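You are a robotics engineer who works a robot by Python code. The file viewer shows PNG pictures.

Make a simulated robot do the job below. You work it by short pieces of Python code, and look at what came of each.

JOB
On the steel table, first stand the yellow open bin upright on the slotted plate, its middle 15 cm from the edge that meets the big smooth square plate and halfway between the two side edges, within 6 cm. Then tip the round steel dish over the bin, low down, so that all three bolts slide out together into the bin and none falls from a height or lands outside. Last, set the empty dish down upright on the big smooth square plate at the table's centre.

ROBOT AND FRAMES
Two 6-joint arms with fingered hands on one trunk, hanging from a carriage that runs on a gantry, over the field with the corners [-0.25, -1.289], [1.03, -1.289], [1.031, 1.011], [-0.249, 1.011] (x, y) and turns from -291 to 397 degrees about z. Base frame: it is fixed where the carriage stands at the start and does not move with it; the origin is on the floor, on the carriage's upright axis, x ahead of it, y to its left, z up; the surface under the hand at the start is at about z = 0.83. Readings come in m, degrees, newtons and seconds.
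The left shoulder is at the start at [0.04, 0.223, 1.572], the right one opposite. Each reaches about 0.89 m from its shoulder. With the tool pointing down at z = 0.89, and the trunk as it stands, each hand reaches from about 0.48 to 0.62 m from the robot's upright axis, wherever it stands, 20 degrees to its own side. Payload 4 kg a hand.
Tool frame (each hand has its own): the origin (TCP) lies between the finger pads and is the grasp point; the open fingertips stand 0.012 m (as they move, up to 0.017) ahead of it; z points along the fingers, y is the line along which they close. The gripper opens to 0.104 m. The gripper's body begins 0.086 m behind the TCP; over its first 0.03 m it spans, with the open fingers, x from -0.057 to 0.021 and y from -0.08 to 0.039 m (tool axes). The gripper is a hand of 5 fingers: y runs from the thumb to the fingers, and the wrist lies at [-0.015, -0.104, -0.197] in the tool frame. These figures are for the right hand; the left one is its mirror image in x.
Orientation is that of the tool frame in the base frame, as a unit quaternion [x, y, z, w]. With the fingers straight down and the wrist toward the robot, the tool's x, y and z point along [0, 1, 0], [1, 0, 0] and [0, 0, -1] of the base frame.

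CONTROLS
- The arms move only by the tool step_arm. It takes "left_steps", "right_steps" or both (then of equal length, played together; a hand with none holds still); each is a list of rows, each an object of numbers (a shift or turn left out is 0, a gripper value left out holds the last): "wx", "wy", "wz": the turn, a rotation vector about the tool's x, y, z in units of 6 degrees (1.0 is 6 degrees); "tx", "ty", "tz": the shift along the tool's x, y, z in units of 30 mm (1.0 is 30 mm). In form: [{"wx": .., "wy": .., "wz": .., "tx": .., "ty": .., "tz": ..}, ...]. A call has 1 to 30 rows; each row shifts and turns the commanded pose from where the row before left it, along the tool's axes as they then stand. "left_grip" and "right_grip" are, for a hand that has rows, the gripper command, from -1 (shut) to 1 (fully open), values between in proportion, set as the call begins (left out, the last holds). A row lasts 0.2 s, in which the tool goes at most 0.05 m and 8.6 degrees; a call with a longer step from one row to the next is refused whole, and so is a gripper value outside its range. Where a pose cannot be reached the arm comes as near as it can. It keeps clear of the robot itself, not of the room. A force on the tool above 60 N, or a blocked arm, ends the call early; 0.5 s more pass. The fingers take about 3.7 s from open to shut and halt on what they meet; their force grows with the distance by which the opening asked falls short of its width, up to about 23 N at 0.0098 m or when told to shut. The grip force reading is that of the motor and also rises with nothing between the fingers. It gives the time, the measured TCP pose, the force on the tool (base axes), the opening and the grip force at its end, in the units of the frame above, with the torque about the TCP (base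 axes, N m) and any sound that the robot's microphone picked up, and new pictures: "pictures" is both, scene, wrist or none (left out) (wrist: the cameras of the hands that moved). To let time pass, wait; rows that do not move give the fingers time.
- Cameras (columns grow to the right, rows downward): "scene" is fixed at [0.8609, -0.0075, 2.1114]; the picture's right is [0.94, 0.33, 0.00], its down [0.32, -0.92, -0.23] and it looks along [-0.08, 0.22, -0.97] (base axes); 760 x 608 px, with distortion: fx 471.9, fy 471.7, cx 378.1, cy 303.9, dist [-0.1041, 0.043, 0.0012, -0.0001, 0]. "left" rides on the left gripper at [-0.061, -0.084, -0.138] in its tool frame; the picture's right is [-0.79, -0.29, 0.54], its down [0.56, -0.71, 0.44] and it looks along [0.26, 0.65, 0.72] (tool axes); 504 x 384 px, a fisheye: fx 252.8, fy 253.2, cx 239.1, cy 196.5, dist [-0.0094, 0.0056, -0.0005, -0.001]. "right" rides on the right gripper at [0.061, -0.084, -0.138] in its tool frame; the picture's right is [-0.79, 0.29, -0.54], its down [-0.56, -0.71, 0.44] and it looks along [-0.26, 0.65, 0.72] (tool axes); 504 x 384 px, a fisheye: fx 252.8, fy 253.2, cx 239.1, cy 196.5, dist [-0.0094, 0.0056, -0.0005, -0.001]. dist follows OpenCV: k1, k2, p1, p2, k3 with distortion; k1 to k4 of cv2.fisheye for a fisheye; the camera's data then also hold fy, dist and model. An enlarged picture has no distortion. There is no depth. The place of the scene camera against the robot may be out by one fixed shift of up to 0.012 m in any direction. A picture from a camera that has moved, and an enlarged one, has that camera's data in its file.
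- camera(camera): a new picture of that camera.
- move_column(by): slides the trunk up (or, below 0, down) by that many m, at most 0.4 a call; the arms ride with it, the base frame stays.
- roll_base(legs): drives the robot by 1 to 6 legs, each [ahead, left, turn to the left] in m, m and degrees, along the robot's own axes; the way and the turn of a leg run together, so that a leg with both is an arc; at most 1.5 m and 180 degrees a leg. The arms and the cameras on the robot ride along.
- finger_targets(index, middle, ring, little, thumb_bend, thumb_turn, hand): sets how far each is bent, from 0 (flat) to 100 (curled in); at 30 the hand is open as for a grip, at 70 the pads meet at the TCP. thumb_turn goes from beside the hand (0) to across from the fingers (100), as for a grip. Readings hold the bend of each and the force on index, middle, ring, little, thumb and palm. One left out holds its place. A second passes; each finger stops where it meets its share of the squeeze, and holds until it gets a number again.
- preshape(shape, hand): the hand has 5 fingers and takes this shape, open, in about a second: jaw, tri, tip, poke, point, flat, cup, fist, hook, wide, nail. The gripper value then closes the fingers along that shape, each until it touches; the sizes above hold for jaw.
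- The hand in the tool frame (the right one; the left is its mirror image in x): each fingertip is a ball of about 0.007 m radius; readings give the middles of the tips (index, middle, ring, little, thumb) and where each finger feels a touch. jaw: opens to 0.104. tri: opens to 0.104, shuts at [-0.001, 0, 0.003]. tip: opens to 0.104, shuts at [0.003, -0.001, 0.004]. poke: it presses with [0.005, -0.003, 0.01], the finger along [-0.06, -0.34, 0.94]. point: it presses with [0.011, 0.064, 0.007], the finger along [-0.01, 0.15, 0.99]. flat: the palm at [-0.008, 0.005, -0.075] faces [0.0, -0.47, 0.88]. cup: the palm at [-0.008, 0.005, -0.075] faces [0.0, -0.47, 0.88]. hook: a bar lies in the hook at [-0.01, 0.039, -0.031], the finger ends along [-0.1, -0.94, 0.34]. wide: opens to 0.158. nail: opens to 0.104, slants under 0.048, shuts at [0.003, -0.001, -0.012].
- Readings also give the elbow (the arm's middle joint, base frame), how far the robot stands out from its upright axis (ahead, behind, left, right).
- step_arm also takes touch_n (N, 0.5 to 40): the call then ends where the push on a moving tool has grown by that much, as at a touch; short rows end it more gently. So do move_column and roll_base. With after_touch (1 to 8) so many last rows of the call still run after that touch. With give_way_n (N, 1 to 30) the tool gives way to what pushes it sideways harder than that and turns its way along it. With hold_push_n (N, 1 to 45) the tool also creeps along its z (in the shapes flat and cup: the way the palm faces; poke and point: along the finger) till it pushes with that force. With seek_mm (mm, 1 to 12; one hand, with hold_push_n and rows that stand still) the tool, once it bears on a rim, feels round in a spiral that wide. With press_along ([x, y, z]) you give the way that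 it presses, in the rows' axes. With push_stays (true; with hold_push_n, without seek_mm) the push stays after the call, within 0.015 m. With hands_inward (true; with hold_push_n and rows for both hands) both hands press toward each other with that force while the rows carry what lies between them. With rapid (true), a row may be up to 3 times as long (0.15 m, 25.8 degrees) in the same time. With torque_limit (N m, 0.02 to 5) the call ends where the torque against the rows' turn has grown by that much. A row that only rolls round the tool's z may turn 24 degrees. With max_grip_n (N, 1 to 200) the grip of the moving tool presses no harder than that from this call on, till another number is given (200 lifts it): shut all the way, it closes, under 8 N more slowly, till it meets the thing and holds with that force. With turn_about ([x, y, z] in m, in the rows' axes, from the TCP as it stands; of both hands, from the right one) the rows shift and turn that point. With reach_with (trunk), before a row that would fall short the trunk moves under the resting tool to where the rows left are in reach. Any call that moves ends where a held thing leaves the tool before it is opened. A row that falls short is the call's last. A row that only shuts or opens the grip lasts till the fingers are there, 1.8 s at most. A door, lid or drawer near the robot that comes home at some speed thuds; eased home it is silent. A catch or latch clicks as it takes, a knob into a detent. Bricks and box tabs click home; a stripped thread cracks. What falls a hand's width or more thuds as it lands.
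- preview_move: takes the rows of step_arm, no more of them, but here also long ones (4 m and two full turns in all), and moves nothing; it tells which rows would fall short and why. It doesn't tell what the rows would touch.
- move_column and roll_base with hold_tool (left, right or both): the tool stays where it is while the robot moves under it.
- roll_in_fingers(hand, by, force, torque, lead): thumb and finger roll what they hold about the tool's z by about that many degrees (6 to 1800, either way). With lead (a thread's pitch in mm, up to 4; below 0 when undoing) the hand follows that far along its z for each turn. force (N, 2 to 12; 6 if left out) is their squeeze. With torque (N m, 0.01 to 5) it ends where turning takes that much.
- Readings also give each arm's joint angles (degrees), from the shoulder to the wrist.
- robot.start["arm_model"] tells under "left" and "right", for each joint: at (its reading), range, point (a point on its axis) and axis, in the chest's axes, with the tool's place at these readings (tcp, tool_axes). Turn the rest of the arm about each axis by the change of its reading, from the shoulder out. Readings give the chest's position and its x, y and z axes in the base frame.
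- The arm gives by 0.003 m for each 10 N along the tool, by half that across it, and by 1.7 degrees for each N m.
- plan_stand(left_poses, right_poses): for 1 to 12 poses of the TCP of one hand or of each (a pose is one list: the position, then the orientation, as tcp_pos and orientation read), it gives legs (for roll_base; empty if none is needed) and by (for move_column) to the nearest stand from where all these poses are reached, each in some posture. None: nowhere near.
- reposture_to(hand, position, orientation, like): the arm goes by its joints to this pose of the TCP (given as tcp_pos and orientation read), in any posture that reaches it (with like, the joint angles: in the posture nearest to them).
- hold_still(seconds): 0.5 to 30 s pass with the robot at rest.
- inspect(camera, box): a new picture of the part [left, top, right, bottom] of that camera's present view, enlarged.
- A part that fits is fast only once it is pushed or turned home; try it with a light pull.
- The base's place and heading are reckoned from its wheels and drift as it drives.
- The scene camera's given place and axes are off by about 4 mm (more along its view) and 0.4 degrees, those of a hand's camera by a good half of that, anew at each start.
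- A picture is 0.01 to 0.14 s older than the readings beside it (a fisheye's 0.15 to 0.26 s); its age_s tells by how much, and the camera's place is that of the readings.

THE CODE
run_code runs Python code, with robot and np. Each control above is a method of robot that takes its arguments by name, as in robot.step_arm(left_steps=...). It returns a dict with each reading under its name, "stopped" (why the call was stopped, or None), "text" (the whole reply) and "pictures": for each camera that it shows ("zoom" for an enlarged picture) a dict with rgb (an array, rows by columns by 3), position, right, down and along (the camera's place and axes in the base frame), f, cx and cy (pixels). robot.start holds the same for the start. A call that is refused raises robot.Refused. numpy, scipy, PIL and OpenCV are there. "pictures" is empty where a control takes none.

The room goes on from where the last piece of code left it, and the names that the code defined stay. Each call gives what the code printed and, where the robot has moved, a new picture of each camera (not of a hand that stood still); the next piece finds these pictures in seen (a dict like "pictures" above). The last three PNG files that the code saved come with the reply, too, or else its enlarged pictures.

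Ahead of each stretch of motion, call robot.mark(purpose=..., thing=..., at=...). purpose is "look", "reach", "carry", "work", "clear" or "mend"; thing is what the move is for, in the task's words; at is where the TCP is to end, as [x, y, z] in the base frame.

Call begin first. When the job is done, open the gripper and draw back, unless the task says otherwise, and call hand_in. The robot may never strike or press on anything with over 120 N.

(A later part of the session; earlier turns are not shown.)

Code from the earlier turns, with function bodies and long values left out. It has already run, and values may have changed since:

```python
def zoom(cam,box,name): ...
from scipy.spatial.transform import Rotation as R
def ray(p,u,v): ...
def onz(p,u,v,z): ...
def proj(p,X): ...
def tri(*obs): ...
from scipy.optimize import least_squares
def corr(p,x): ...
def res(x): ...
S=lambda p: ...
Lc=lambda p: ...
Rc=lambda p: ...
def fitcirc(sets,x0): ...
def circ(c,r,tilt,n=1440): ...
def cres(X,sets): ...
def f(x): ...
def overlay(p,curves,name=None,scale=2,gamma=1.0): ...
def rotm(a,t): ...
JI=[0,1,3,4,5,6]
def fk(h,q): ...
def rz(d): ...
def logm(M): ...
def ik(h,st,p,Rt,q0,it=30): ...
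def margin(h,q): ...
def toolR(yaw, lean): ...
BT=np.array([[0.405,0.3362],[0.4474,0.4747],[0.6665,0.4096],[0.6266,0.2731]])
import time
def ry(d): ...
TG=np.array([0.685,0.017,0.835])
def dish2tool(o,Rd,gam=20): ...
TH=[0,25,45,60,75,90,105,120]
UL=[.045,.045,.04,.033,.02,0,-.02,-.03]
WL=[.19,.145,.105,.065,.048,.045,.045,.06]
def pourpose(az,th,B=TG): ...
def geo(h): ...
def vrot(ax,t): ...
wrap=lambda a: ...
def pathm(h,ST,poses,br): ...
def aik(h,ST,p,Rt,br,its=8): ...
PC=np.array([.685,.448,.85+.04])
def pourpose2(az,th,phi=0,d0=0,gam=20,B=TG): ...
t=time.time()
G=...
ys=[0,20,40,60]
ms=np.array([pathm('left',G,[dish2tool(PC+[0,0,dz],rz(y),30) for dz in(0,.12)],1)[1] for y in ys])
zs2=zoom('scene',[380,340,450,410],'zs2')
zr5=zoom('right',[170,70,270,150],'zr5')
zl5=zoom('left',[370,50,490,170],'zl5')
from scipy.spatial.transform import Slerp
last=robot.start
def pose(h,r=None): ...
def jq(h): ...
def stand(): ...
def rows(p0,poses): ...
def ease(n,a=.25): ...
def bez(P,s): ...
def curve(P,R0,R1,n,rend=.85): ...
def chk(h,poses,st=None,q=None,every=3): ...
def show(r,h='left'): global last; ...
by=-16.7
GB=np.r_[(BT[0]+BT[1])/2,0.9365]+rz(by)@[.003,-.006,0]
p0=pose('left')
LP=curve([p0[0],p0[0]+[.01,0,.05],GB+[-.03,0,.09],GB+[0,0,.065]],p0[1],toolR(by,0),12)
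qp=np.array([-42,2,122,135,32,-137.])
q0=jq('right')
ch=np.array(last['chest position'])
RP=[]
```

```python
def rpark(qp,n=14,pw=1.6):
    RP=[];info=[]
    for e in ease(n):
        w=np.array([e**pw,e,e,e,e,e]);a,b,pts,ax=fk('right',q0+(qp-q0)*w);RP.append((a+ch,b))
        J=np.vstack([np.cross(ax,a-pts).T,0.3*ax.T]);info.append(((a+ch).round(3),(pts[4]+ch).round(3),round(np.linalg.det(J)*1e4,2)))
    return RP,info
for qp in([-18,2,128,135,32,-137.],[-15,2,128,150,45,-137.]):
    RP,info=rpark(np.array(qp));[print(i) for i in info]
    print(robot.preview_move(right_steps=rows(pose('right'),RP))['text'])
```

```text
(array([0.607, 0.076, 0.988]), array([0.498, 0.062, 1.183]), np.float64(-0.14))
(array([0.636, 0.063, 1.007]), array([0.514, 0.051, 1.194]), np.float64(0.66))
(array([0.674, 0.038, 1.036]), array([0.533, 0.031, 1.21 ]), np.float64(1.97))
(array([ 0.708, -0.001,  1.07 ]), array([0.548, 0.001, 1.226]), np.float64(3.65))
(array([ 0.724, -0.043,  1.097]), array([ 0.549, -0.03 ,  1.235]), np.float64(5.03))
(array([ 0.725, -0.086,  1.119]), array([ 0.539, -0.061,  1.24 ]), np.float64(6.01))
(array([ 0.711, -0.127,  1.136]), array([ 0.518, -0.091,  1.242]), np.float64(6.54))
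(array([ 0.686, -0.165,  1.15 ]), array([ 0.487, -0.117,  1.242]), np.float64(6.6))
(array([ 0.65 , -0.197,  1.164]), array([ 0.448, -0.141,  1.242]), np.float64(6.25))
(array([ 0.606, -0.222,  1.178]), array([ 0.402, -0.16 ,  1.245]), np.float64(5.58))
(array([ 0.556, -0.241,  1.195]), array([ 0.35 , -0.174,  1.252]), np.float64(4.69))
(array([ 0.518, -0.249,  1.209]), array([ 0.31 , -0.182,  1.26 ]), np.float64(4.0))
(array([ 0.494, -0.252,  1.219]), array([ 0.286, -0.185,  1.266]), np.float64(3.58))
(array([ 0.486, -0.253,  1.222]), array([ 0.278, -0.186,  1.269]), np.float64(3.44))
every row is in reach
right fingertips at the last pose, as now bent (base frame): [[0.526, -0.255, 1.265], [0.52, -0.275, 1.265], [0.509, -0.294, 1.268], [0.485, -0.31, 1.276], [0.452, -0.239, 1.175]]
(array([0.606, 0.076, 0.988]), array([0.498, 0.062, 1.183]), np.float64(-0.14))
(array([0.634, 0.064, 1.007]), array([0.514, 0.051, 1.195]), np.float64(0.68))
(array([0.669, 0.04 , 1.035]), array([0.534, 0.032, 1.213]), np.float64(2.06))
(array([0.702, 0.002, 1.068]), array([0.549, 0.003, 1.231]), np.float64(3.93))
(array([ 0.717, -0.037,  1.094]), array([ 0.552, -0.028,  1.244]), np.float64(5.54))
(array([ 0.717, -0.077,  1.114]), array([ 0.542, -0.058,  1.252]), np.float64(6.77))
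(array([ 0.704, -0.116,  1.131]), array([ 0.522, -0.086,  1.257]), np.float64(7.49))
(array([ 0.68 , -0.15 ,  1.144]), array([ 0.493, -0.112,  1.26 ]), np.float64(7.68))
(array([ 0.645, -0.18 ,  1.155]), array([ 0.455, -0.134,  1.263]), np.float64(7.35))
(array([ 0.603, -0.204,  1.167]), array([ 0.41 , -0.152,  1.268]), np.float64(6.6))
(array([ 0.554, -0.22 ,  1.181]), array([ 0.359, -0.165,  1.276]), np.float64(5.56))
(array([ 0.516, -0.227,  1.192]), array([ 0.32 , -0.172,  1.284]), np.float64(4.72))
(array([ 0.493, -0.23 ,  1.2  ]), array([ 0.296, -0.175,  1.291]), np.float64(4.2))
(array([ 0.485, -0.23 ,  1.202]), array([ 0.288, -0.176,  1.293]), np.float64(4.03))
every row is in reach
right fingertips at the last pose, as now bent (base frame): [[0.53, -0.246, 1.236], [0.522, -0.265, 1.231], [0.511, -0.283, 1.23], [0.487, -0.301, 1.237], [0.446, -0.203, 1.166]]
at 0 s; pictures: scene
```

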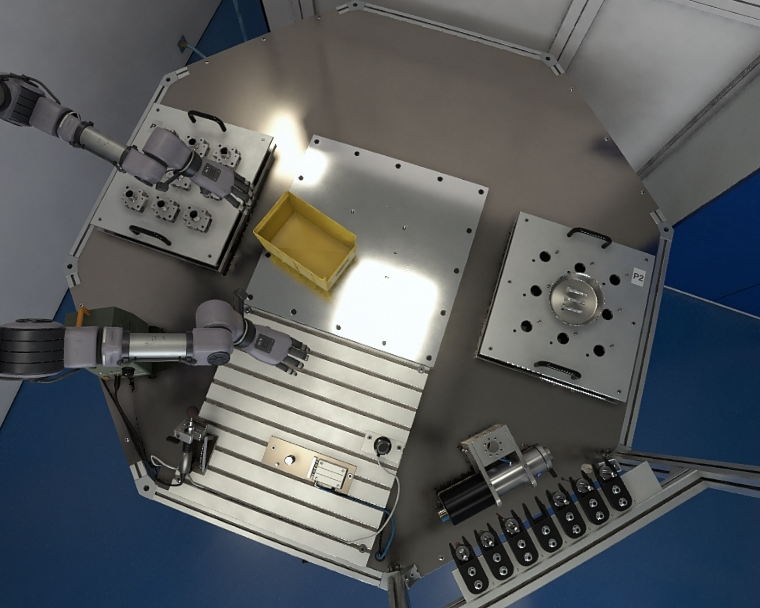

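```python
RP,info=rpark(np.array([-17,2,131,135,32,-137.]),15,1.3);[print(i) for i in info[::2]]
LP=curve([p0[0],p0[0]+[.01,0,.05],GB+[-.03,0,.09],GB+[0,0,.06]],p0[1],toolR(by,0),15)
kw=dict(left_steps=rows(p0,LP),right_steps=rows(pose('right'),RP))
pv=robot.preview_move(**kw)['text'];print(pv)
if pv.startswith('every row'):
    robot.mark(purpose='reach',thing='yellow open bin',at=GB.tolist())
    show(robot.step_arm(**kw,left_grip=0.0,pictures='both'),'both')
```

```text
(array([0.604, 0.077, 0.986]), array([0.496, 0.062, 1.181]), np.float64(-0.17))
(array([0.652, 0.044, 1.015]), array([0.52 , 0.035, 1.195]), np.float64(1.73))
(array([ 0.693, -0.029,  1.053]), array([ 0.529, -0.02 ,  1.205]), np.float64(4.69))
(array([ 0.688, -0.11 ,  1.089]), array([ 0.504, -0.078,  1.212]), np.float64(6.4))
(array([ 0.646, -0.18 ,  1.131]), array([ 0.45 , -0.129,  1.224]), np.float64(6.43))
(array([ 0.579, -0.229,  1.184]), array([ 0.374, -0.165,  1.247]), np.float64(5.13))
(array([ 0.514, -0.249,  1.238]), array([ 0.305, -0.182,  1.277]), np.float64(3.66))
(array([ 0.492, -0.252,  1.258]), array([ 0.28 , -0.186,  1.289]), np.float64(3.17))
every row is in reach
left fingertips at the last pose, as now bent (base frame): [[0.479, 0.371, 0.992], [0.486, 0.391, 0.991], [0.492, 0.411, 0.995], [0.496, 0.436, 1.013], [0.371, 0.416, 0.993]]
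right fingertips at the last pose, as now bent (base frame): [[0.528, -0.254, 1.302], [0.522, -0.274, 1.302], [0.511, -0.293, 1.304], [0.487, -0.309, 1.311], [0.46, -0.238, 1.208]]
Traceback (most recent call last):
  File "code21", line 8, in <module>
    show(robot.step_arm(**kw,left_grip=0.0,pictures='both'),'both')
         ~~~~~~~~~~~~~~^^^^^^^^^^^^^^^^^^^^^^^^^^^^^^^^^^^^
Refused: row 11 steps farther than a row can; nothing moved
at 0 s; pictures: scene
```

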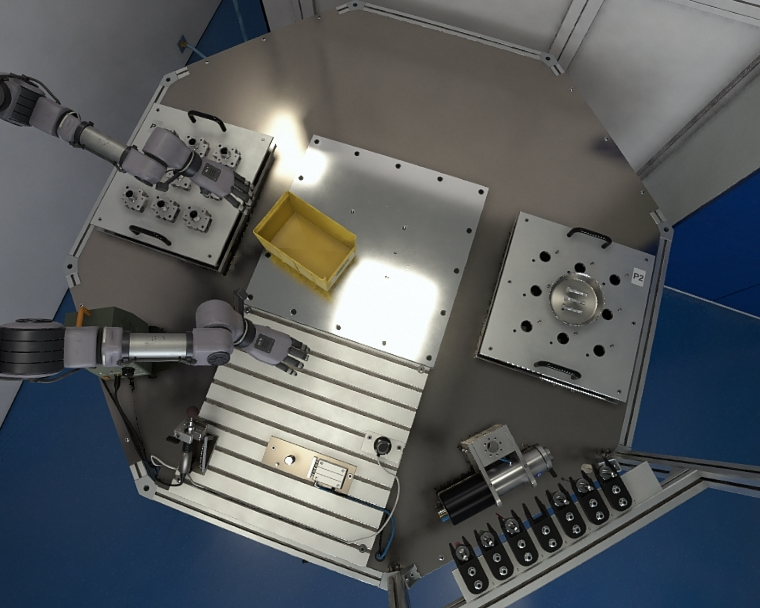

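```python
RP,info=rpark(np.array([-18,2,131,135,32,-137.]),18,1.3)
LP=curve([p0[0],p0[0]+[.01,0,.05],GB+[-.03,0,.09],GB+[0,0,.06]],p0[1],toolR(by,0),18)
kw=dict(left_steps=rows(p0,LP),right_steps=rows(pose('right'),RP))
pv=robot.preview_move(**kw)['text'];print(pv)
if pv.startswith('every row'):
    robot.mark(purpose='reach',thing='yellow open bin',at=GB.tolist())
    show(robot.step_arm(**kw,left_grip=0.0,pictures='both'),'both')
```

```text
every row is in reach
left fingertips at the last pose, as now bent (base frame): [[0.479, 0.371, 0.992], [0.486, 0.391, 0.991], [0.492, 0.411, 0.995], [0.496, 0.435, 1.013], [0.371, 0.416, 0.993]]
right fingertips at the last pose, as now bent (base frame): [[0.524, -0.255, 1.294], [0.518, -0.275, 1.294], [0.507, -0.293, 1.296], [0.482, -0.309, 1.304], [0.454, -0.238, 1.201]]
stopped: None
clock: 1.6
left_tcp_pos: [0.3253, 0.3888, 1.0052]
left_orientation: [0.731, 0.683, 0.001, 0.0]
left_force: [-0.2, 0.0, -0.5]
left_ft_torque: [0.02, 0.04, -0.01]
left_opening: 0.0485
left_gripper_force: 0.1
left_shape: jaw
left_bend: [51.0, 51.0, 50.0, 50.0, 52.0, 100.0]
left_finger forces: [0.1, 0.0, 0.0, 0.1, 0.0, 0.0]
left_fingertips: [[-0.0076, 0.0322, 0.0049], [0.0098, 0.0319, 0.0042], [0.0292, 0.0328, -0.0003], [0.0506, 0.0344, -0.0118], [0.0004, -0.0304, 0.0028]]
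left_joint angles: [-29.5, 27.6, 0.0, 109.0, 19.6, -40.9, 7.5]
left_elbow: [-0.0852, 0.3824, 1.2899]
right_tcp_pos: [0.6653, 0.0291, 1.0271]
right_orientation: [0.745, 0.659, 0.077, 0.061]
right_force: [-0.5, 0.0, -0.2]
right_ft_torque: [0.01, -0.03, 0.03]
right_opening: 0.1037
right_gripper_force: 0.1
right_shape: jaw
right_bend: [30.0, 30.0, 30.0, 30.0, 30.0, 98.0]
right_finger forces: [0.0, 0.0, 0.0, 0.1, 0.2, 0.0]
right_fingertips: [[0.011, 0.0575, 0.0033], [-0.0103, 0.0589, 0.0034], [-0.0298, 0.0587, 0.0004], [-0.0551, 0.0549, -0.0173], [-0.0004, -0.0594, 0.0029]]
right_joint angles: [56.6, -19.9, 0.0, 2.3, 114.8, 26.0, -108.0]
right_elbow: [0.3261, -0.1051, 1.4186]
right hand out of reach, approached as far as the arm can: row 5 (row 5: joint 3 at its end (1 is at the shoulder); short by 0.03 m and 4.0 degrees)
left joints allow a turn about the tool's z of: [130.0, -140.0]
right joints allow a turn about the tool's z of: [10.0, 0.0]
trunk travel left (down, up): [-0.745, 0.055]
robot x, y, heading: [0.0028, 0.0048, -0.0]
stands out: [0.736, 0.15, 0.452, 0.294]
chest position: [0.0, 0.0, 1.5711]
chest axes: [[1.0, 0.0, 0.0001], [0.0, 1.0, -0.0001], [-0.0001, 0.0001, 1.0]]
at 2 s; pictures: scene, right, left
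```

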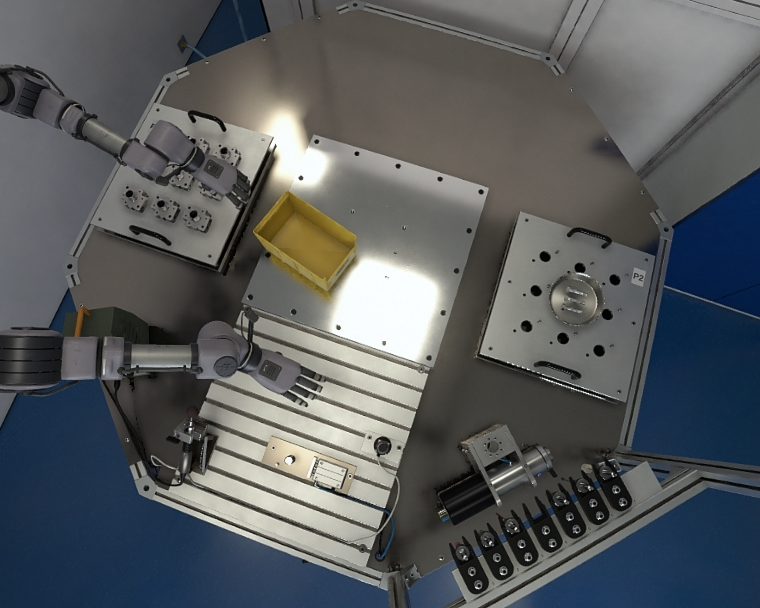

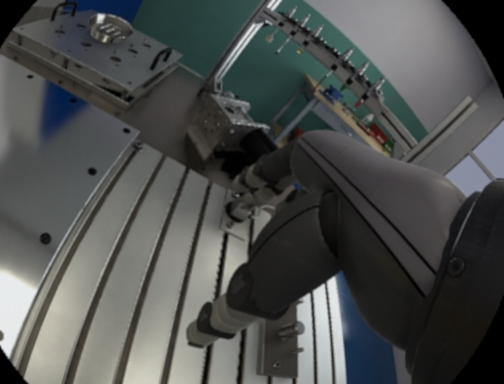

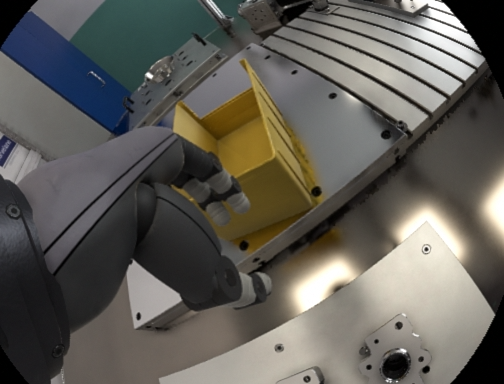

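```python
q0=jq('right')
for qp in([-12,2,130,115,26,-108.],[-5,5,132,115,26,-108.]):
    qp=np.array(qp)
    for e in np.linspace(0,1,9):
        a,b,pts,ax=fk('right',q0+(qp-q0)*e);print((a+ch).round(3),(a+ch+b@[0,-.068,.01]).round(3),(pts[4]+ch).round(3))
    print()
zf=zoom('left',[150,140,300,330],'zf')
```

```text
[0.665 0.029 1.027] [0.601 0.038 1.004] [0.523 0.025 1.199]
[ 0.697 -0.005  1.029] [0.637 0.011 1.   ] [ 0.536 -0.002  1.184]
[ 0.714 -0.051  1.04 ] [ 0.659 -0.03   1.004] [ 0.537 -0.036  1.175]
[ 0.716 -0.104  1.06 ] [ 0.668 -0.079  1.017] [ 0.525 -0.074  1.173]
[ 0.702 -0.156  1.091] [ 0.661 -0.129  1.043] [ 0.501 -0.112  1.179]
[ 0.673 -0.203  1.134] [ 0.64  -0.176  1.08 ] [ 0.466 -0.146  1.194]
[ 0.633 -0.239  1.189] [ 0.608 -0.213  1.13 ] [ 0.421 -0.173  1.219]
[ 0.582 -0.262  1.253] [ 0.565 -0.239  1.191] [ 0.369 -0.193  1.253]
[ 0.523 -0.27   1.326] [ 0.514 -0.25   1.261] [ 0.311 -0.204  1.296]

[0.665 0.029 1.027] [0.601 0.038 1.004] [0.523 0.025 1.199]
[ 0.708 -0.01   1.04 ] [0.648 0.005 1.009] [ 0.544 -0.006  1.192]
[ 0.734 -0.062  1.063] [ 0.681 -0.041  1.024] [ 0.552 -0.044  1.191]
[ 0.742 -0.12   1.096] [ 0.697 -0.095  1.05 ] [ 0.546 -0.086  1.197]
[ 0.733 -0.176  1.14 ] [ 0.696 -0.149  1.088] [ 0.526 -0.126  1.211]
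[ 0.706 -0.223  1.195] [ 0.679 -0.197  1.137] [ 0.495 -0.161  1.233]
[ 0.665 -0.256  1.259] [ 0.647 -0.233  1.197] [ 0.452 -0.188  1.262]
[ 0.61  -0.274  1.331] [ 0.602 -0.254  1.266] [ 0.399 -0.206  1.299]
[ 0.543 -0.276  1.407] [ 0.545 -0.259  1.34 ] [ 0.339 -0.214  1.341]
at 2 s; pictures: zf.png
```

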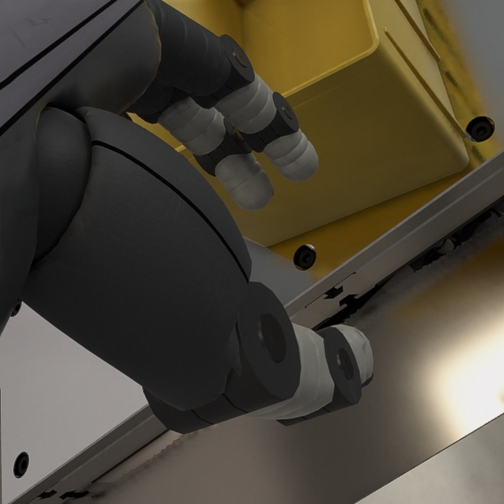

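```python
qp=np.array([-17,2,131,115,26,-108.]);a,b,_,_=fk('right',qp)
robot.mark(purpose='mend',thing='right arm, off the place for the yellow open bin',at=(a+ch).tolist())
r=robot.reposture_to(hand='right',position=(a+ch).tolist(),orientation=R.from_matrix(b).as_quat().tolist(),like=[-17,2,0,131,115,26,-108]);show(r,'both')
if r['stopped'] is None:
    p0=pose('left')
    LP=curve([p0[0],p0[0]+[.03,0,.015],GB+[-.025,0,.085],GB+[0,0,.06]],p0[1],toolR(by,0),7)
    robot.mark(purpose='reach',thing='yellow open bin',at=GB.tolist())
    show(robot.step_arm(left_steps=rows(p0,LP),pictures='both'))
```

```text
Traceback (most recent call last):
  File "code24", line 4, in <module>
    r=robot.reposture_to(hand='right',position=(a+ch).tolist(),orientation=R.from_matrix(b).as_quat().tolist(),like=[-17,2,0,131,115,26,-108]);show(r,'both')
Refused: it found no way there; nothing moved
at 2 s; pictures: scene
```

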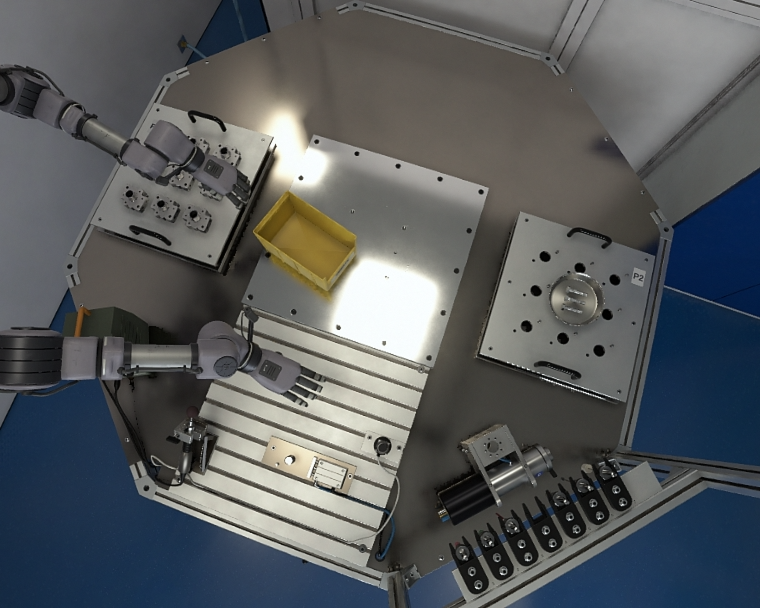

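```python
for qp in([-12,6,122,115,26,-108.],[-5,8,112,115,26,-108.],[-5,10,120,115,45,-108.],[-10,10,120,0,-20,0.],[5,10,100,115,26,-108.]):
    qp=np.array(qp);a,b,_,_=fk('right',qp)
    robot.mark(purpose='mend',thing='right arm, off the place for the yellow open bin',at=(a+ch).tolist())
    try:
        r=robot.reposture_to(hand='right',position=(a+ch).tolist(),orientation=R.from_matrix(b).as_quat().tolist(),like=np.insert(qp,2,0).tolist());print(qp);show(r,'both');break
    except robot.Refused as e:print(qp,a+ch,e)
```

```text
[ -12.    6.  122.  115.   26. -108.]
stopped: None
clock: 5.3
left_tcp_pos: [0.3254, 0.3889, 1.0052]
left_orientation: [0.731, 0.683, 0.001, 0.0]
left_force: [0.4, 0.2, 0.5]
left_ft_torque: [0.02, 0.0, 0.02]
left_opening: 0.0514
left_gripper_force: 0.0
left_shape: jaw
left_bend: [50.0, 50.0, 50.0, 50.0, 50.0, 100.0]
left_finger forces: [0.0, 0.0, 0.0, 0.0, 0.0, 0.0]
left_fingertips: [[-0.0096, 0.0325, 0.0038], [0.0093, 0.0327, 0.0031], [0.0292, 0.0328, -0.0003], [0.0506, 0.0344, -0.0118], [0.0001, -0.0342, 0.0029]]
left_joint angles: [-29.4, 27.6, 0.0, 109.0, 19.6, -40.9, 7.5]
left_elbow: [-0.0852, 0.3824, 1.2899]
right_tcp_pos: [0.5318, -0.2862, 1.2568]
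right_orientation: [0.717, 0.459, 0.341, 0.399]
right_force: [0.0, 0.0, 1.0]
right_ft_torque: [0.0, -0.01, -0.01]
right_opening: 0.1038
right_gripper_force: 0.1
right_shape: jaw
right_bend: [30.0, 30.0, 30.0, 30.0, 30.0, 98.0]
right_finger forces: [0.1, 0.0, 0.1, 0.0, 0.0, 0.0]
right_fingertips: [[0.011, 0.0575, 0.0033], [-0.0103, 0.0589, 0.0034], [-0.0298, 0.0587, 0.0004], [-0.0551, 0.0549, -0.0173], [-0.0004, -0.0594, 0.0029]]
right_joint angles: [-12.0, 5.9, 0.0, 122.0, 114.8, 26.0, -108.0]
right_elbow: [-0.0016, -0.2572, 1.2326]
trunk travel left (down, up): [-0.745, 0.055]
robot x, y, heading: [0.0028, 0.0048, -0.0]
stands out: [0.571, 0.15, 0.452, 0.357]
chest position: [-0.0001, 0.0, 1.571]
chest axes: [[1.0, 0.0, 0.0], [0.0, 1.0, 0.0], [0.0, 0.0, 1.0]]
at 5 s; pictures: scene, right, left
```

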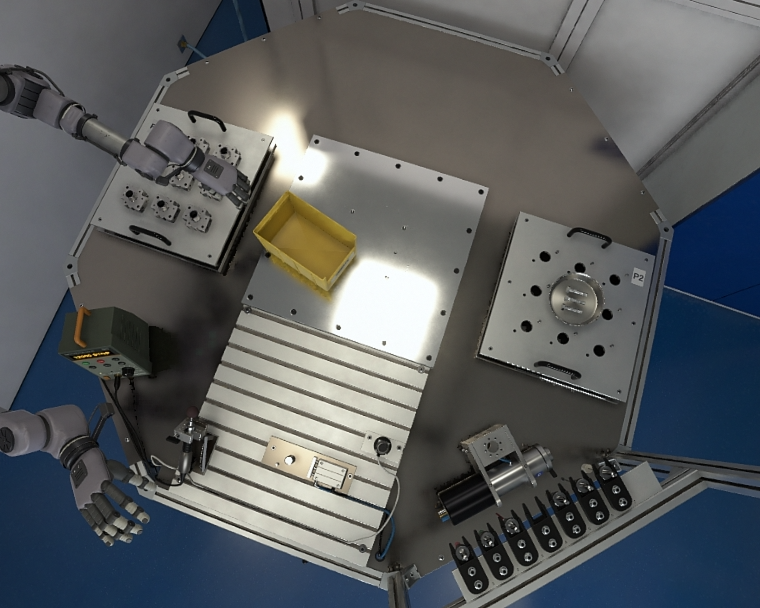

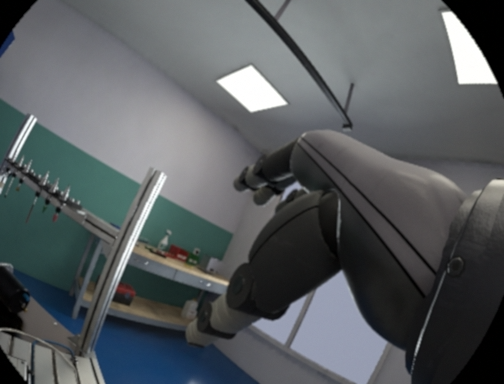

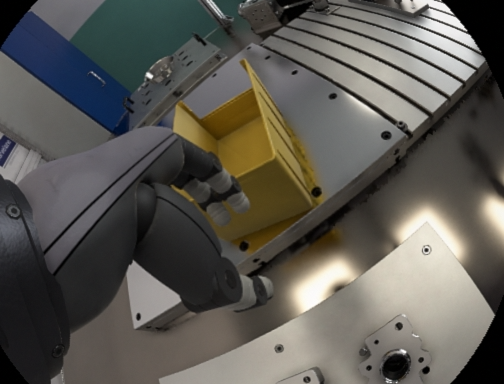

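```python
p0=pose('left')
LP=curve([p0[0],p0[0]+[.06,.005,.015],GB+[.005,0,.10],GB+[0,0,.06],GB],p0[1],toolR(by,0),12,.6)
chk('left',LP,every=1)
robot.mark(purpose='reach',thing='yellow open bin',at=GB.tolist())
show(robot.step_arm(left_steps=rows(p0,LP),pictures='both'))
z1=zoom('scene',[220,160,370,300],'z1')
```

```text
0 [0.328 0.389 1.006] [-29.  28. 109.  20. -41.   7.] 0.0 35
1 [0.338 0.39  1.008] [-27.  28. 108.  22. -42.   5.] 0.0 36
2 [0.353 0.391 1.012] [-24.  29. 107.  25. -44.   1.] 0.0 37
3 [0.372 0.393 1.016] [-21.  29. 106.  29. -46.  -3.] 0.0 38
4 [0.39  0.395 1.019] [-17.  29. 104.  32. -48.  -7.] 0.0 40
5 [0.409 0.397 1.016] [-13.  29. 100.  35. -50. -13.] 0.0 44
6 [0.422 0.398 1.003] [-10.  27.  95.  38. -50. -19.] 0.0 49
7 [0.426 0.399 0.984] [ -8.  26.  91.  39. -48. -22.] 0.0 49
8 [0.427 0.399 0.965] [ -6.  24.  87.  39. -46. -25.] 0.0 47
9 [0.427 0.399 0.949] [ -5.  23.  83.  40. -44. -28.] 0.0 46
10 [0.427 0.399 0.94 ] [ -4.  22.  81.  41. -43. -29.] 0.0002 45
11 [0.427 0.399 0.936] [ -4.  22.  80.  41. -43. -30.] 0.0 45
stopped: None
clock: 8.0
left_tcp_pos: [0.4259, 0.3997, 0.9356]
left_orientation: [0.803, 0.596, -0.001, 0.0]
left_force: [-0.2, 1.3, 2.2]
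left_ft_torque: [-0.03, -0.02, 0.11]
left_opening: 0.0519
left_gripper_force: 0.0
left_shape: jaw
left_bend: [50.0, 50.0, 50.0, 50.0, 50.0, 100.0]
left_finger forces: [0.0, 1.2, 0.0, 0.0, 0.0, 0.0]
left_fingertips: [[-0.0096, 0.0325, 0.0038], [0.0093, 0.0327, 0.0031], [0.0292, 0.0328, -0.0003], [0.0506, 0.0344, -0.0118], [0.0001, -0.0342, 0.0029]]
left_touch: [-, [0.0023, 0.0546, -0.0335], -, -, -]
left_joint angles: [-4.1, 22.4, 0.0, 79.7, 41.5, -42.9, -30.6]
left_elbow: [0.0487, 0.3554, 1.2514]
left joints allow a turn about the tool's z of: [80.0, -170.0]
trunk travel left (down, up): [-0.745, 0.055]
robot x, y, heading: [0.0028, 0.0048, -0.0]
stands out: [0.571, 0.094, 0.494, 0.357]
chest position: [0.0, 0.0001, 1.5711]
chest axes: [[1.0, 0.0001, 0.0001], [-0.0001, 1.0, 0.0002], [-0.0001, -0.0002, 1.0]]
at 8 s; pictures: scene, left, z1.png
```

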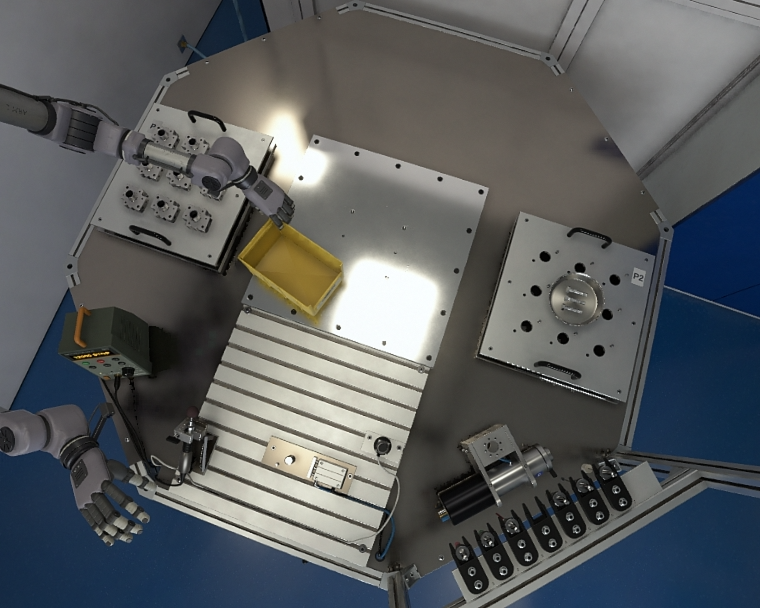

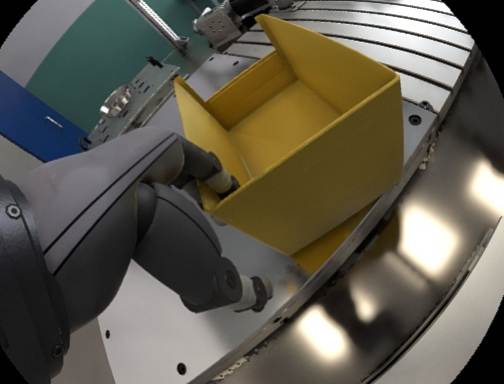

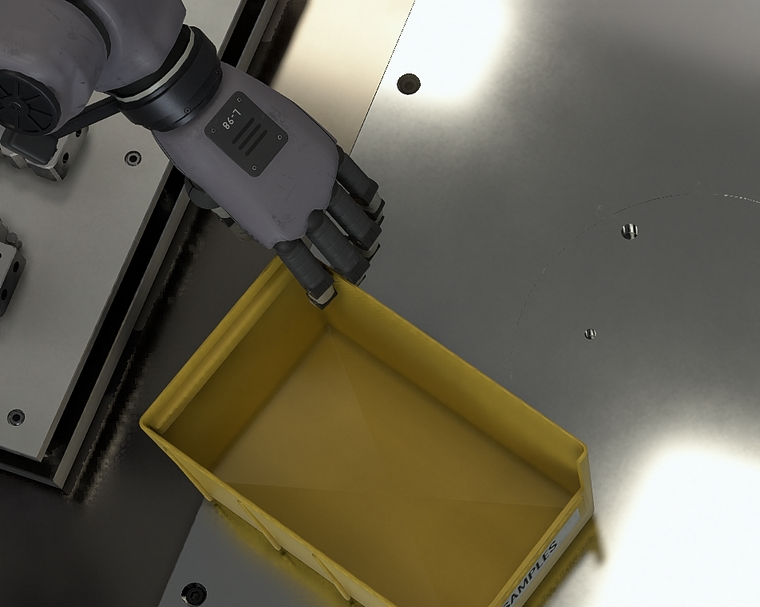

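```python
z2=zoom('scene',[225,205,355,330],'z2');z3=zoom('left',[160,0,430,270],'z3');pl=seen['left']
print([onz(S(z1),u,v,.9715) for u,v in[(139,425),(586,446)]])
print([onz(S(z1),u,v,.85) for u,v in[(408,84),(194,594)]],onz(Lc(pl),415,120,.85),onz(Lc(pl),182,369,.85))
```

```text
[array([0.3955, 0.2574, 0.9715]), array([0.6535, 0.3319, 0.9715])]
[array([0.4243, 0.5762, 0.85  ]), array([0.4247, 0.1901, 0.85  ])] [0.4245 0.1899 0.85  ] [0.4242 0.5736 0.85  ]
at 8 s; pictures: z2.png, z3.png
```

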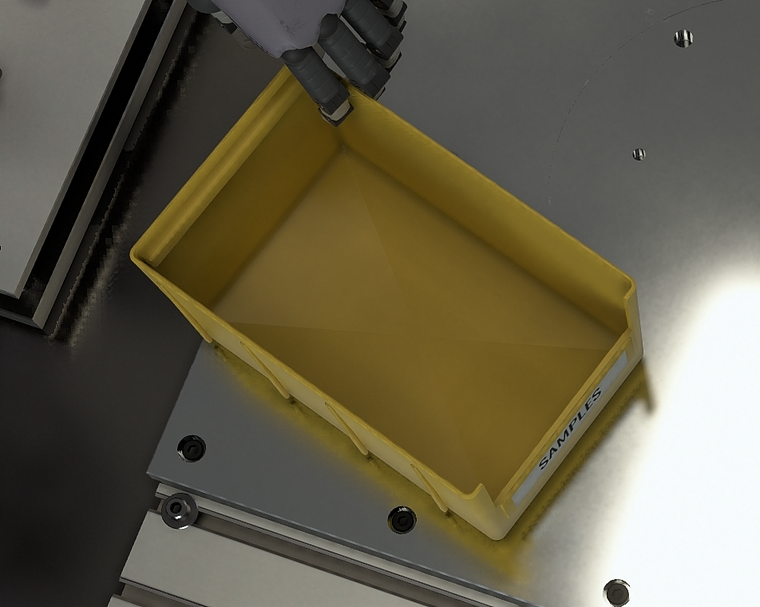

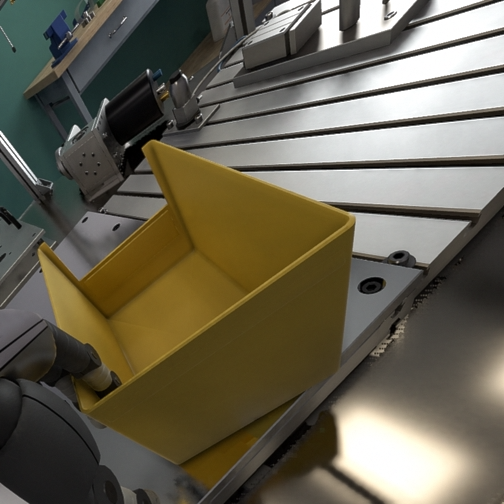

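```python
print(tri((S(z2),130,255),(Lc(z3),355,215)),tri((S(z2),481,487),(Lc(z3),146,148)),tri((S(z2),634,283),(Lc(z3),41,244)),onz(Lc(z3),86,412,.9715))
GB=GB+[-.0098,-.0787,0]
p0=pose('left');Rb=toolR(by,0)
up=[(p0[0]+[0,0,d],Rb) for d in(.004,.014,.03,.05)]
a=up[-1][0];P=[a,a+[0,0,.035],GB+[0,0,.085],GB+[0,0,.058]]
LP=up+[(bez(P,s),Rb) for s in(.17,.36,.55,.73,.88,.97,1)]
robot.mark(purpose='mend',thing='yellow open bin',at=(GB+[0,0,.058]).tolist())
show(robot.step_arm(left_steps=rows(p0,LP),pictures='both'))
z2=zoom('scene',[225,205,355,330],'z2');z3=zoom('left',[130,20,400,330],'z3')
```

```text
(array([0.3958, 0.2582, 0.9729]), [0.0, 0.0]) (array([0.6158, 0.1997, 0.9701]), [0.0012, 0.0012]) (array([0.6538, 0.3271, 0.9737]), [0.0029, 0.0029]) [0.4361 0.3946 0.9715]
stopped: None
clock: 10.5
left_tcp_pos: [0.4175, 0.3216, 0.9954]
left_orientation: [0.803, 0.596, -0.002, -0.001]
left_force: [0.2, -1.3, -1.0]
left_ft_torque: [0.02, 0.0, -0.03]
left_opening: 0.0519
left_gripper_force: 0.1
left_shape: jaw
left_bend: [50.0, 50.0, 50.0, 50.0, 50.0, 100.0]
left_finger forces: [0.0, 0.0, 0.0, 0.1, 0.0, 0.1]
left_fingertips: [[-0.0096, 0.0325, 0.0038], [0.0093, 0.0327, 0.0031], [0.0292, 0.0328, -0.0003], [0.0506, 0.0344, -0.0118], [0.0001, -0.0342, 0.0029]]
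left_joint angles: [-10.0, 14.7, 0.0, 99.5, 25.2, -53.8, -18.1]
left_elbow: [0.0121, 0.3117, 1.2393]
left joints allow a turn about the tool's z of: [130.0, -190.0]
trunk travel left (down, up): [-0.745, 0.055]
robot x, y, heading: [0.0028, 0.0048, -0.0]
stands out: [0.57, 0.094, 0.408, 0.357]
chest position: [-0.0001, 0.0, 1.571]
chest axes: [[1.0, 0.0, 0.0], [0.0, 1.0, -0.0001], [0.0, 0.0001, 1.0]]
at 11 s; pictures: scene, left, z2.png, z3.png
```

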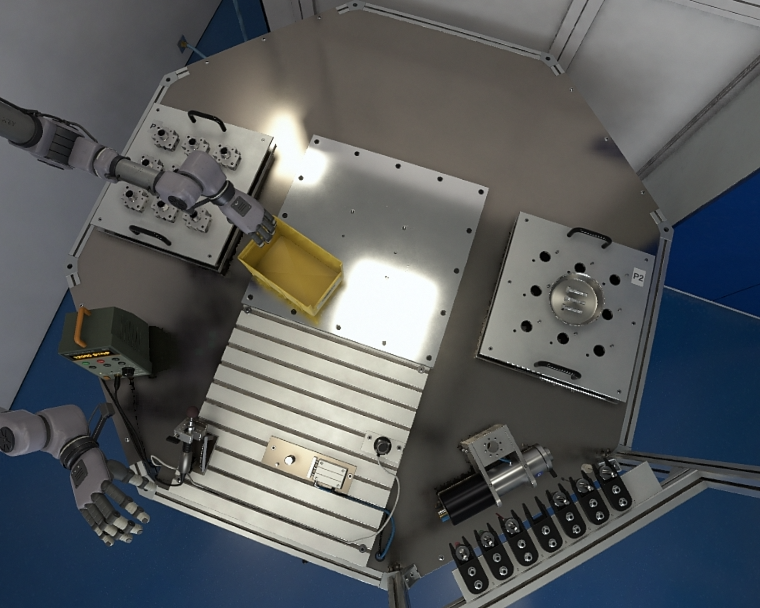

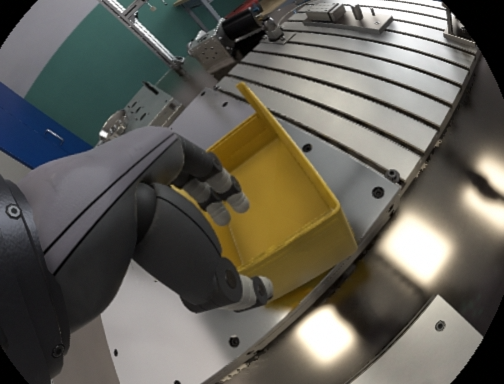

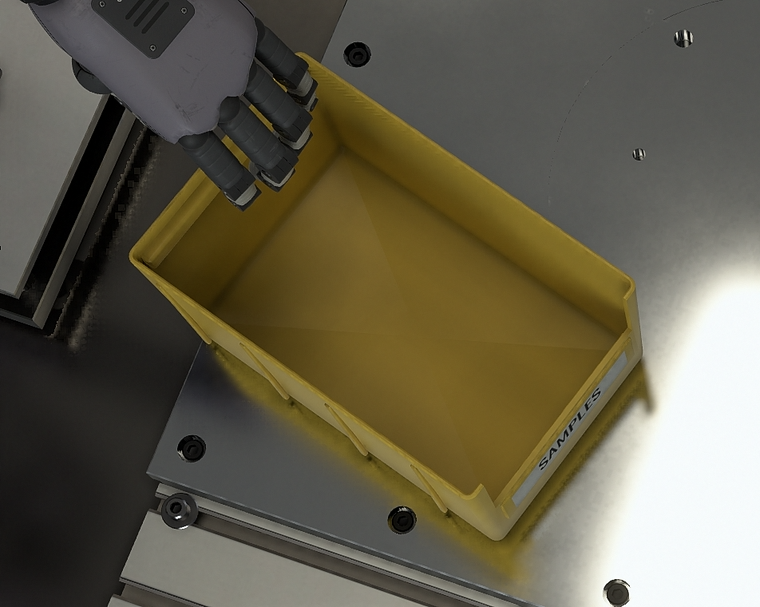

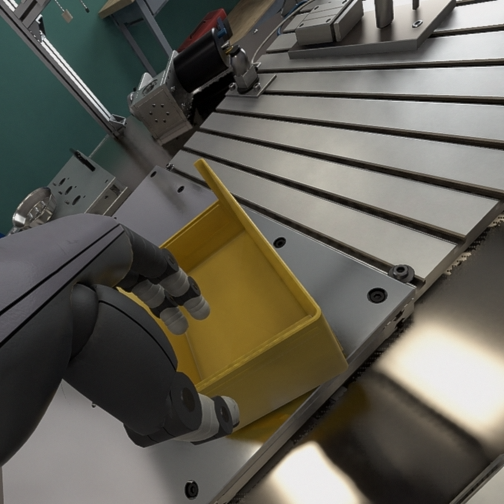

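```python
print(onz(S(z2),128,258,.9715),onz(S(z2),299,52,.9715))
p0=(GB+[0,0,.058],Rb)
robot.mark(purpose='reach',thing='yellow open bin',at=GB.tolist())
r=robot.step_arm(left_steps=rows(p0,[(p0[0]+(GB-p0[0])*e,Rb) for e in ease(5,.4)]));print(r['stopped'],r['left_finger forces'],r['left_force'])
if r['stopped'] is None and max(r['left_finger forces'])<.6:
    r=robot.step_arm(left_steps=[{}],left_grip=-1,pictures='both')
show(r)
z2=zoom('scene',[225,205,355,330],'z2');z3=zoom('left',[150,100,330,290],'z3')
```

```text
[0.3949 0.2567 0.9715] [0.4366 0.3959 0.9715]
None [0.1, 0.1, 0.1, 0.0, 0.1, 0.0] [-0.8, 0.0, -0.2]
stopped: None
clock: 14.3
left_tcp_pos: [0.418, 0.3215, 0.9362]
left_orientation: [0.803, 0.596, -0.001, -0.001]
left_force: [0.5, -0.2, 0.1]
left_mean force: [-0.09, 0.07, 0.04]
left_ft_torque: [0.08, -0.03, -0.12]
left_opening: 0.0001
left_gripper_force: 22.8
left_shape: jaw
left_bend: [70.0, 71.0, 71.0, 71.0, 69.0, 100.0]
left_finger forces: [7.6, 1.9, 3.3, 1.2, 13.2, 0.1]
left_fingertips: [[-0.0055, 0.0028, 0.0045], [0.0105, 0.0041, 0.0033], [0.0261, 0.0025, 0.0022], [0.0442, 0.0031, -0.0114], [0.0004, -0.0098, 0.0032]]
left_touch: [[-0.0057, -0.001, 0.0038], [0.0103, -0.0006, 0.0041], [0.0255, -0.0017, 0.003], [0.0442, -0.0022, -0.0125], [-0.0004, -0.0039, 0.0038]]
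left_joint angles: [-7.3, 12.1, 0.0, 87.1, 26.9, -45.4, -24.7]
left_elbow: [0.0307, 0.2923, 1.2327]
left joints allow a turn about the tool's z of: [150.0, -180.0]
trunk travel left (down, up): [-0.745, 0.055]
robot x, y, heading: [0.0028, 0.0048, -0.0]
stands out: [0.571, 0.094, 0.411, 0.357]
chest position: [-0.0001, -0.0001, 1.571]
chest axes: [[1.0, 0.0, 0.0001], [0.0, 1.0, -0.0001], [-0.0001, 0.0001, 1.0]]
at 14 s; pictures: scene, left, z2.png, z3.png
```

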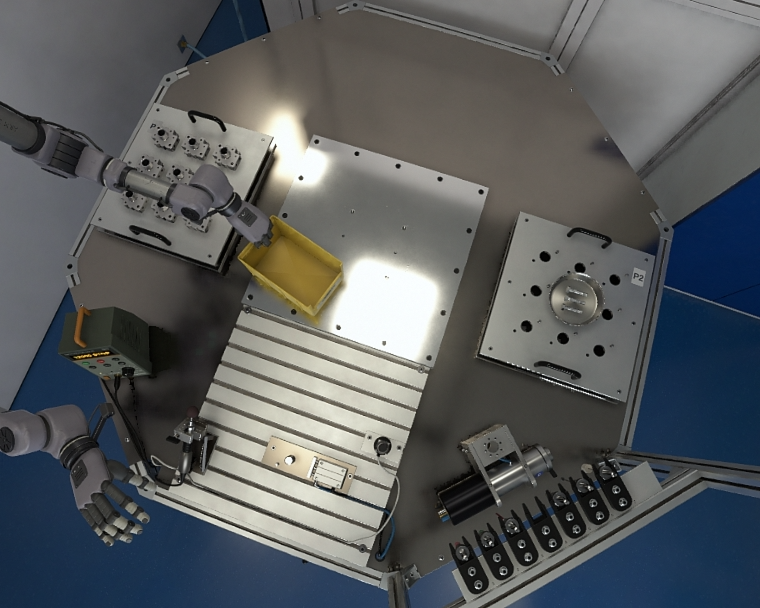

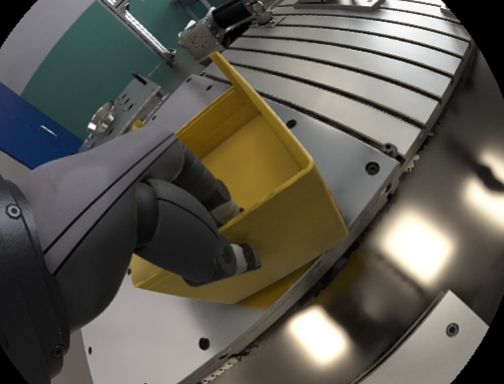

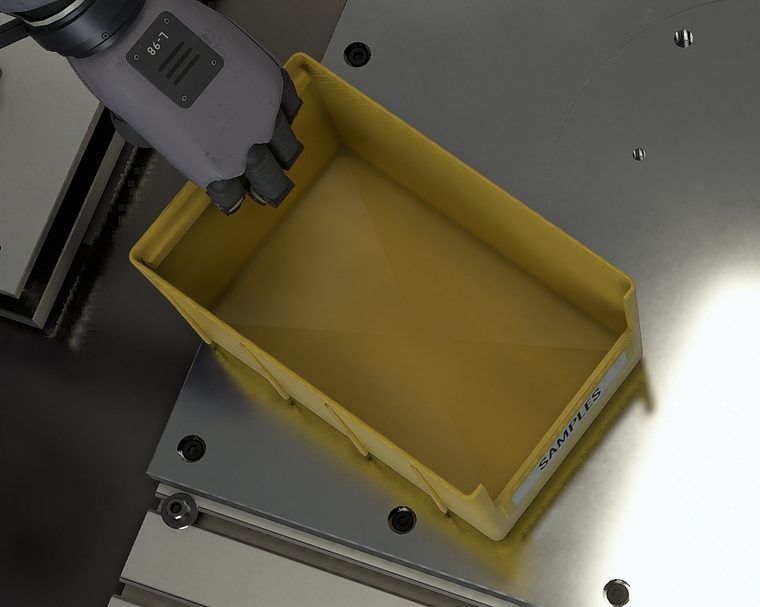

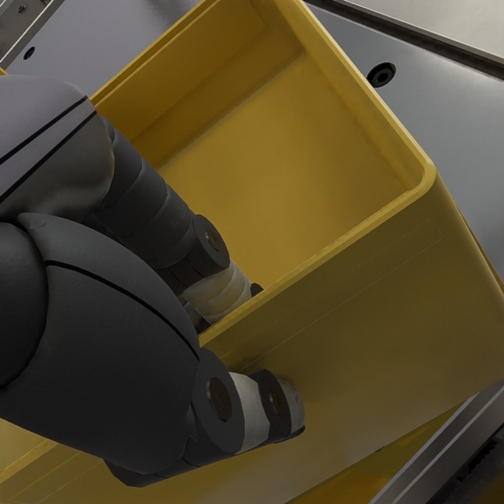

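```python
def intool(p,u,v,x,h='left'):
    o,d=ray(p,u,v);pp,Rm=pose(h);o=Rm.T@(o-pp);d=Rm.T@d;return o+d*(x-o[0])/d[0]
for nm,u,v,xs in[('iPIP',210,240,(-.018,-.021)),('iDIP',258,292,(-.013,-.016)),('tMCP',219,402,(-.008,-.012,-.016)),('tIP',280,402,(-.006,-.009,-.012))]:print(nm,[intool(z3,u,v,x) for x in xs])
p0=(GB,Rb)
robot.mark(purpose='carry',thing='yellow open bin',at=(TG+rz(by)@[-.113,0,.087]).tolist())
LP=curve([GB,GB+[0,0,.03],GB+[.003,-.006,.05]],Rb,Rb,6)
show(robot.step_arm(left_steps=rows(p0,LP),pictures='both'));cmd=LP[-1]
z2=zoom('scene',[225,205,355,330],'z2');z3=zoom('left',[130,20,400,330],'z3')
```

```text
iPIP [array([-0.018 ,  0.0214, -0.0351]), array([-0.021 ,  0.0144, -0.042 ])]
iDIP [array([-0.013 ,  0.0243, -0.0033]), array([-0.016 ,  0.0178, -0.0114])]
tMCP [array([-0.008 , -0.0208, -0.0367]), array([-0.012 , -0.0254, -0.0441]), array([-0.016 , -0.03  , -0.0515])]
tIP [array([-0.006 , -0.0085, -0.0004]), array([-0.009 , -0.0125, -0.0077]), array([-0.012 , -0.0165, -0.0149])]
stopped: None
clock: 16.0
left_tcp_pos: [0.4206, 0.3148, 0.9901]
left_orientation: [0.803, 0.596, -0.001, 0.0]
left_force: [-0.5, -0.6, -2.2]
left_ft_torque: [-0.07, 0.16, -0.01]
left_opening: 0.0001
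left_gripper_force: 22.7
left_shape: jaw
left_bend: [69.0, 71.0, 71.0, 72.0, 69.0, 100.0]
left_finger forces: [15.5, 3.6, 3.3, 1.2, 23.0, 0.0]
left_fingertips: [[-0.0062, 0.0037, 0.0057], [0.0108, 0.003, 0.0031], [0.0258, 0.0019, 0.0005], [0.044, 0.002, -0.0131], [0.0004, -0.0086, 0.002]]
left_touch: [[-0.0067, 0.0001, 0.0042], [0.0092, -0.0024, 0.002], [0.0248, -0.0033, -0.0005], [0.0431, -0.0026, -0.0137], [0.0005, -0.0036, 0.0035]]
left_joint angles: [-9.3, 13.2, 0.0, 98.1, 24.3, -53.1, -18.9]
left_elbow: [0.0152, 0.3017, 1.2367]
left joints allow a turn about the tool's z of: [150.0, -190.0]
trunk travel left (down, up): [-0.745, 0.055]
robot x, y, heading: [0.0028, 0.0048, -0.0]
stands out: [0.57, 0.094, 0.402, 0.357]
chest position: [-0.0002, -0.0001, 1.571]
chest axes: [[1.0, 0.0, -0.0001], [0.0, 1.0, -0.0001], [0.0001, 0.0001, 1.0]]
at 16 s; pictures: scene, left, z2.png, z3.png
```

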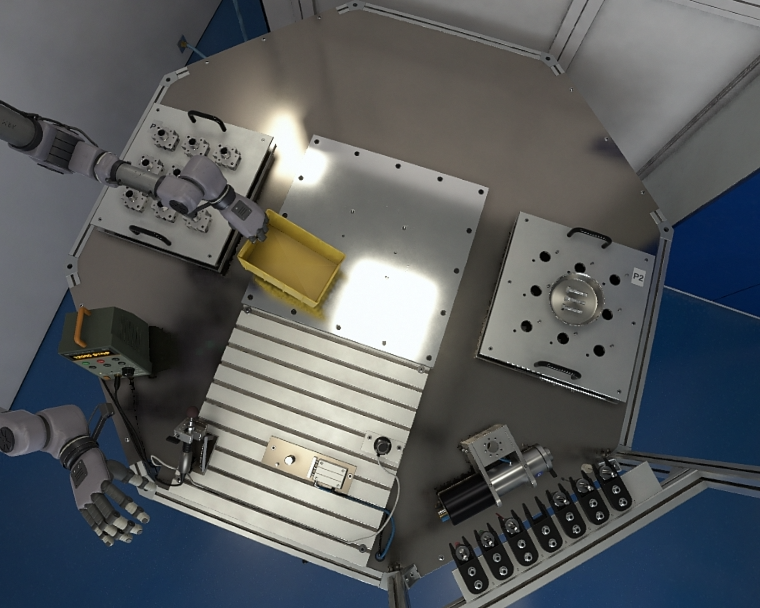

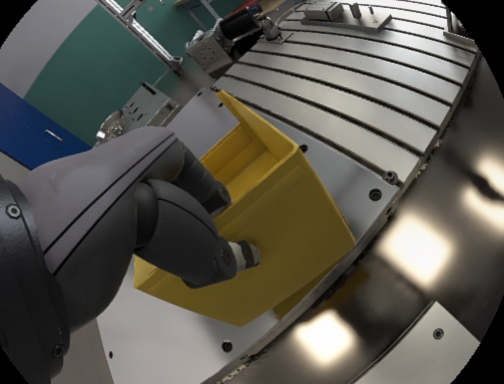

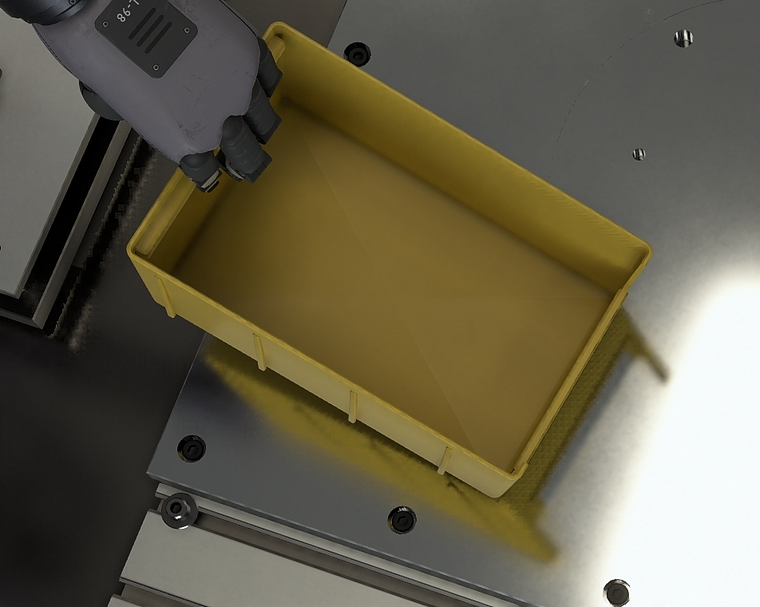

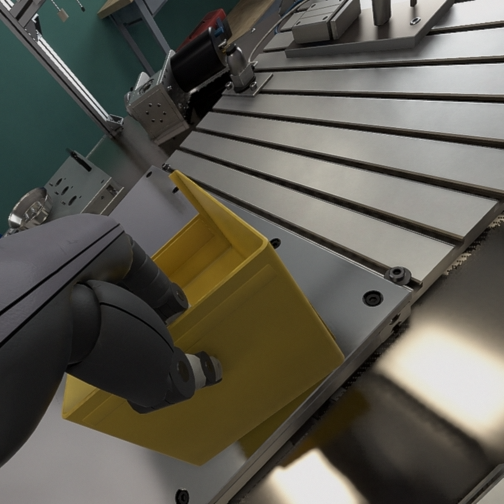

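```python
BM=dict(bn=[0,-.0725,0],bf=[0,.0725,0],fn=[.228,-.071,-.001],ff=[.228,.071,-.001],bbn=[.003,-.069,-.1215],bbf=[.003,.069,-.1215],fbn=[.226,-.068,-.1215],fbf=[.226,.068,-.1215])
def fitbin(ob,x0):
    def f(x):
        Rm=R.from_euler('ZYX',x[3:]).as_matrix();return np.concatenate([proj(p,x[:3]+Rm@BM[k])[0]-[u,v] for k,p,u,v in ob])
    s=least_squares(f,x0,x_scale=.01);Rm=R.from_euler('ZYX',s.x[3:]).as_matrix()
    print(s.x[:3],'yaw,pitch,roll',np.degrees(s.x[3:]),s.fun.round());print({k:(s.x[:3]+Rm@v).round(3).tolist() for k,v in BM.items()});return s.x[:3],Rm
bo,bR=fitbin([('bn',S(z2),126,251),('bf',S(z2),276,20),('ff',S(z2),653,249),('fn',S(z2),513,480),('bn',Lc(z3),269,240),('bf',Lc(z3),63,415),('fn',Lc(z3),173,173),('bbn',Lc(z3),345,358),('bbf',Lc(z3),201,464)],np.r_[.43,.32,1.02,-.25,.2,0])
```

```text
[0.4261 0.3182 1.0239] yaw,pitch,roll [-9.8157 12.8437 -0.1705] [-1.  2.  0.  1. -1.  3.  4. -1. -1.  0. -1.  3.  1. -3.  1.  1. -1.  1.]
{'bn': [0.414, 0.247, 1.024], 'bf': [0.438, 0.39, 1.024], 'fn': [0.633, 0.21, 0.972], 'ff': [0.657, 0.35, 0.972], 'bbn': [0.391, 0.254, 0.905], 'bbf': [0.414, 0.39, 0.905], 'fbn': [0.605, 0.218, 0.855], 'fbf': [0.628, 0.352, 0.855]}
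at 16 s; pictures: none, as the robot has not moved
```

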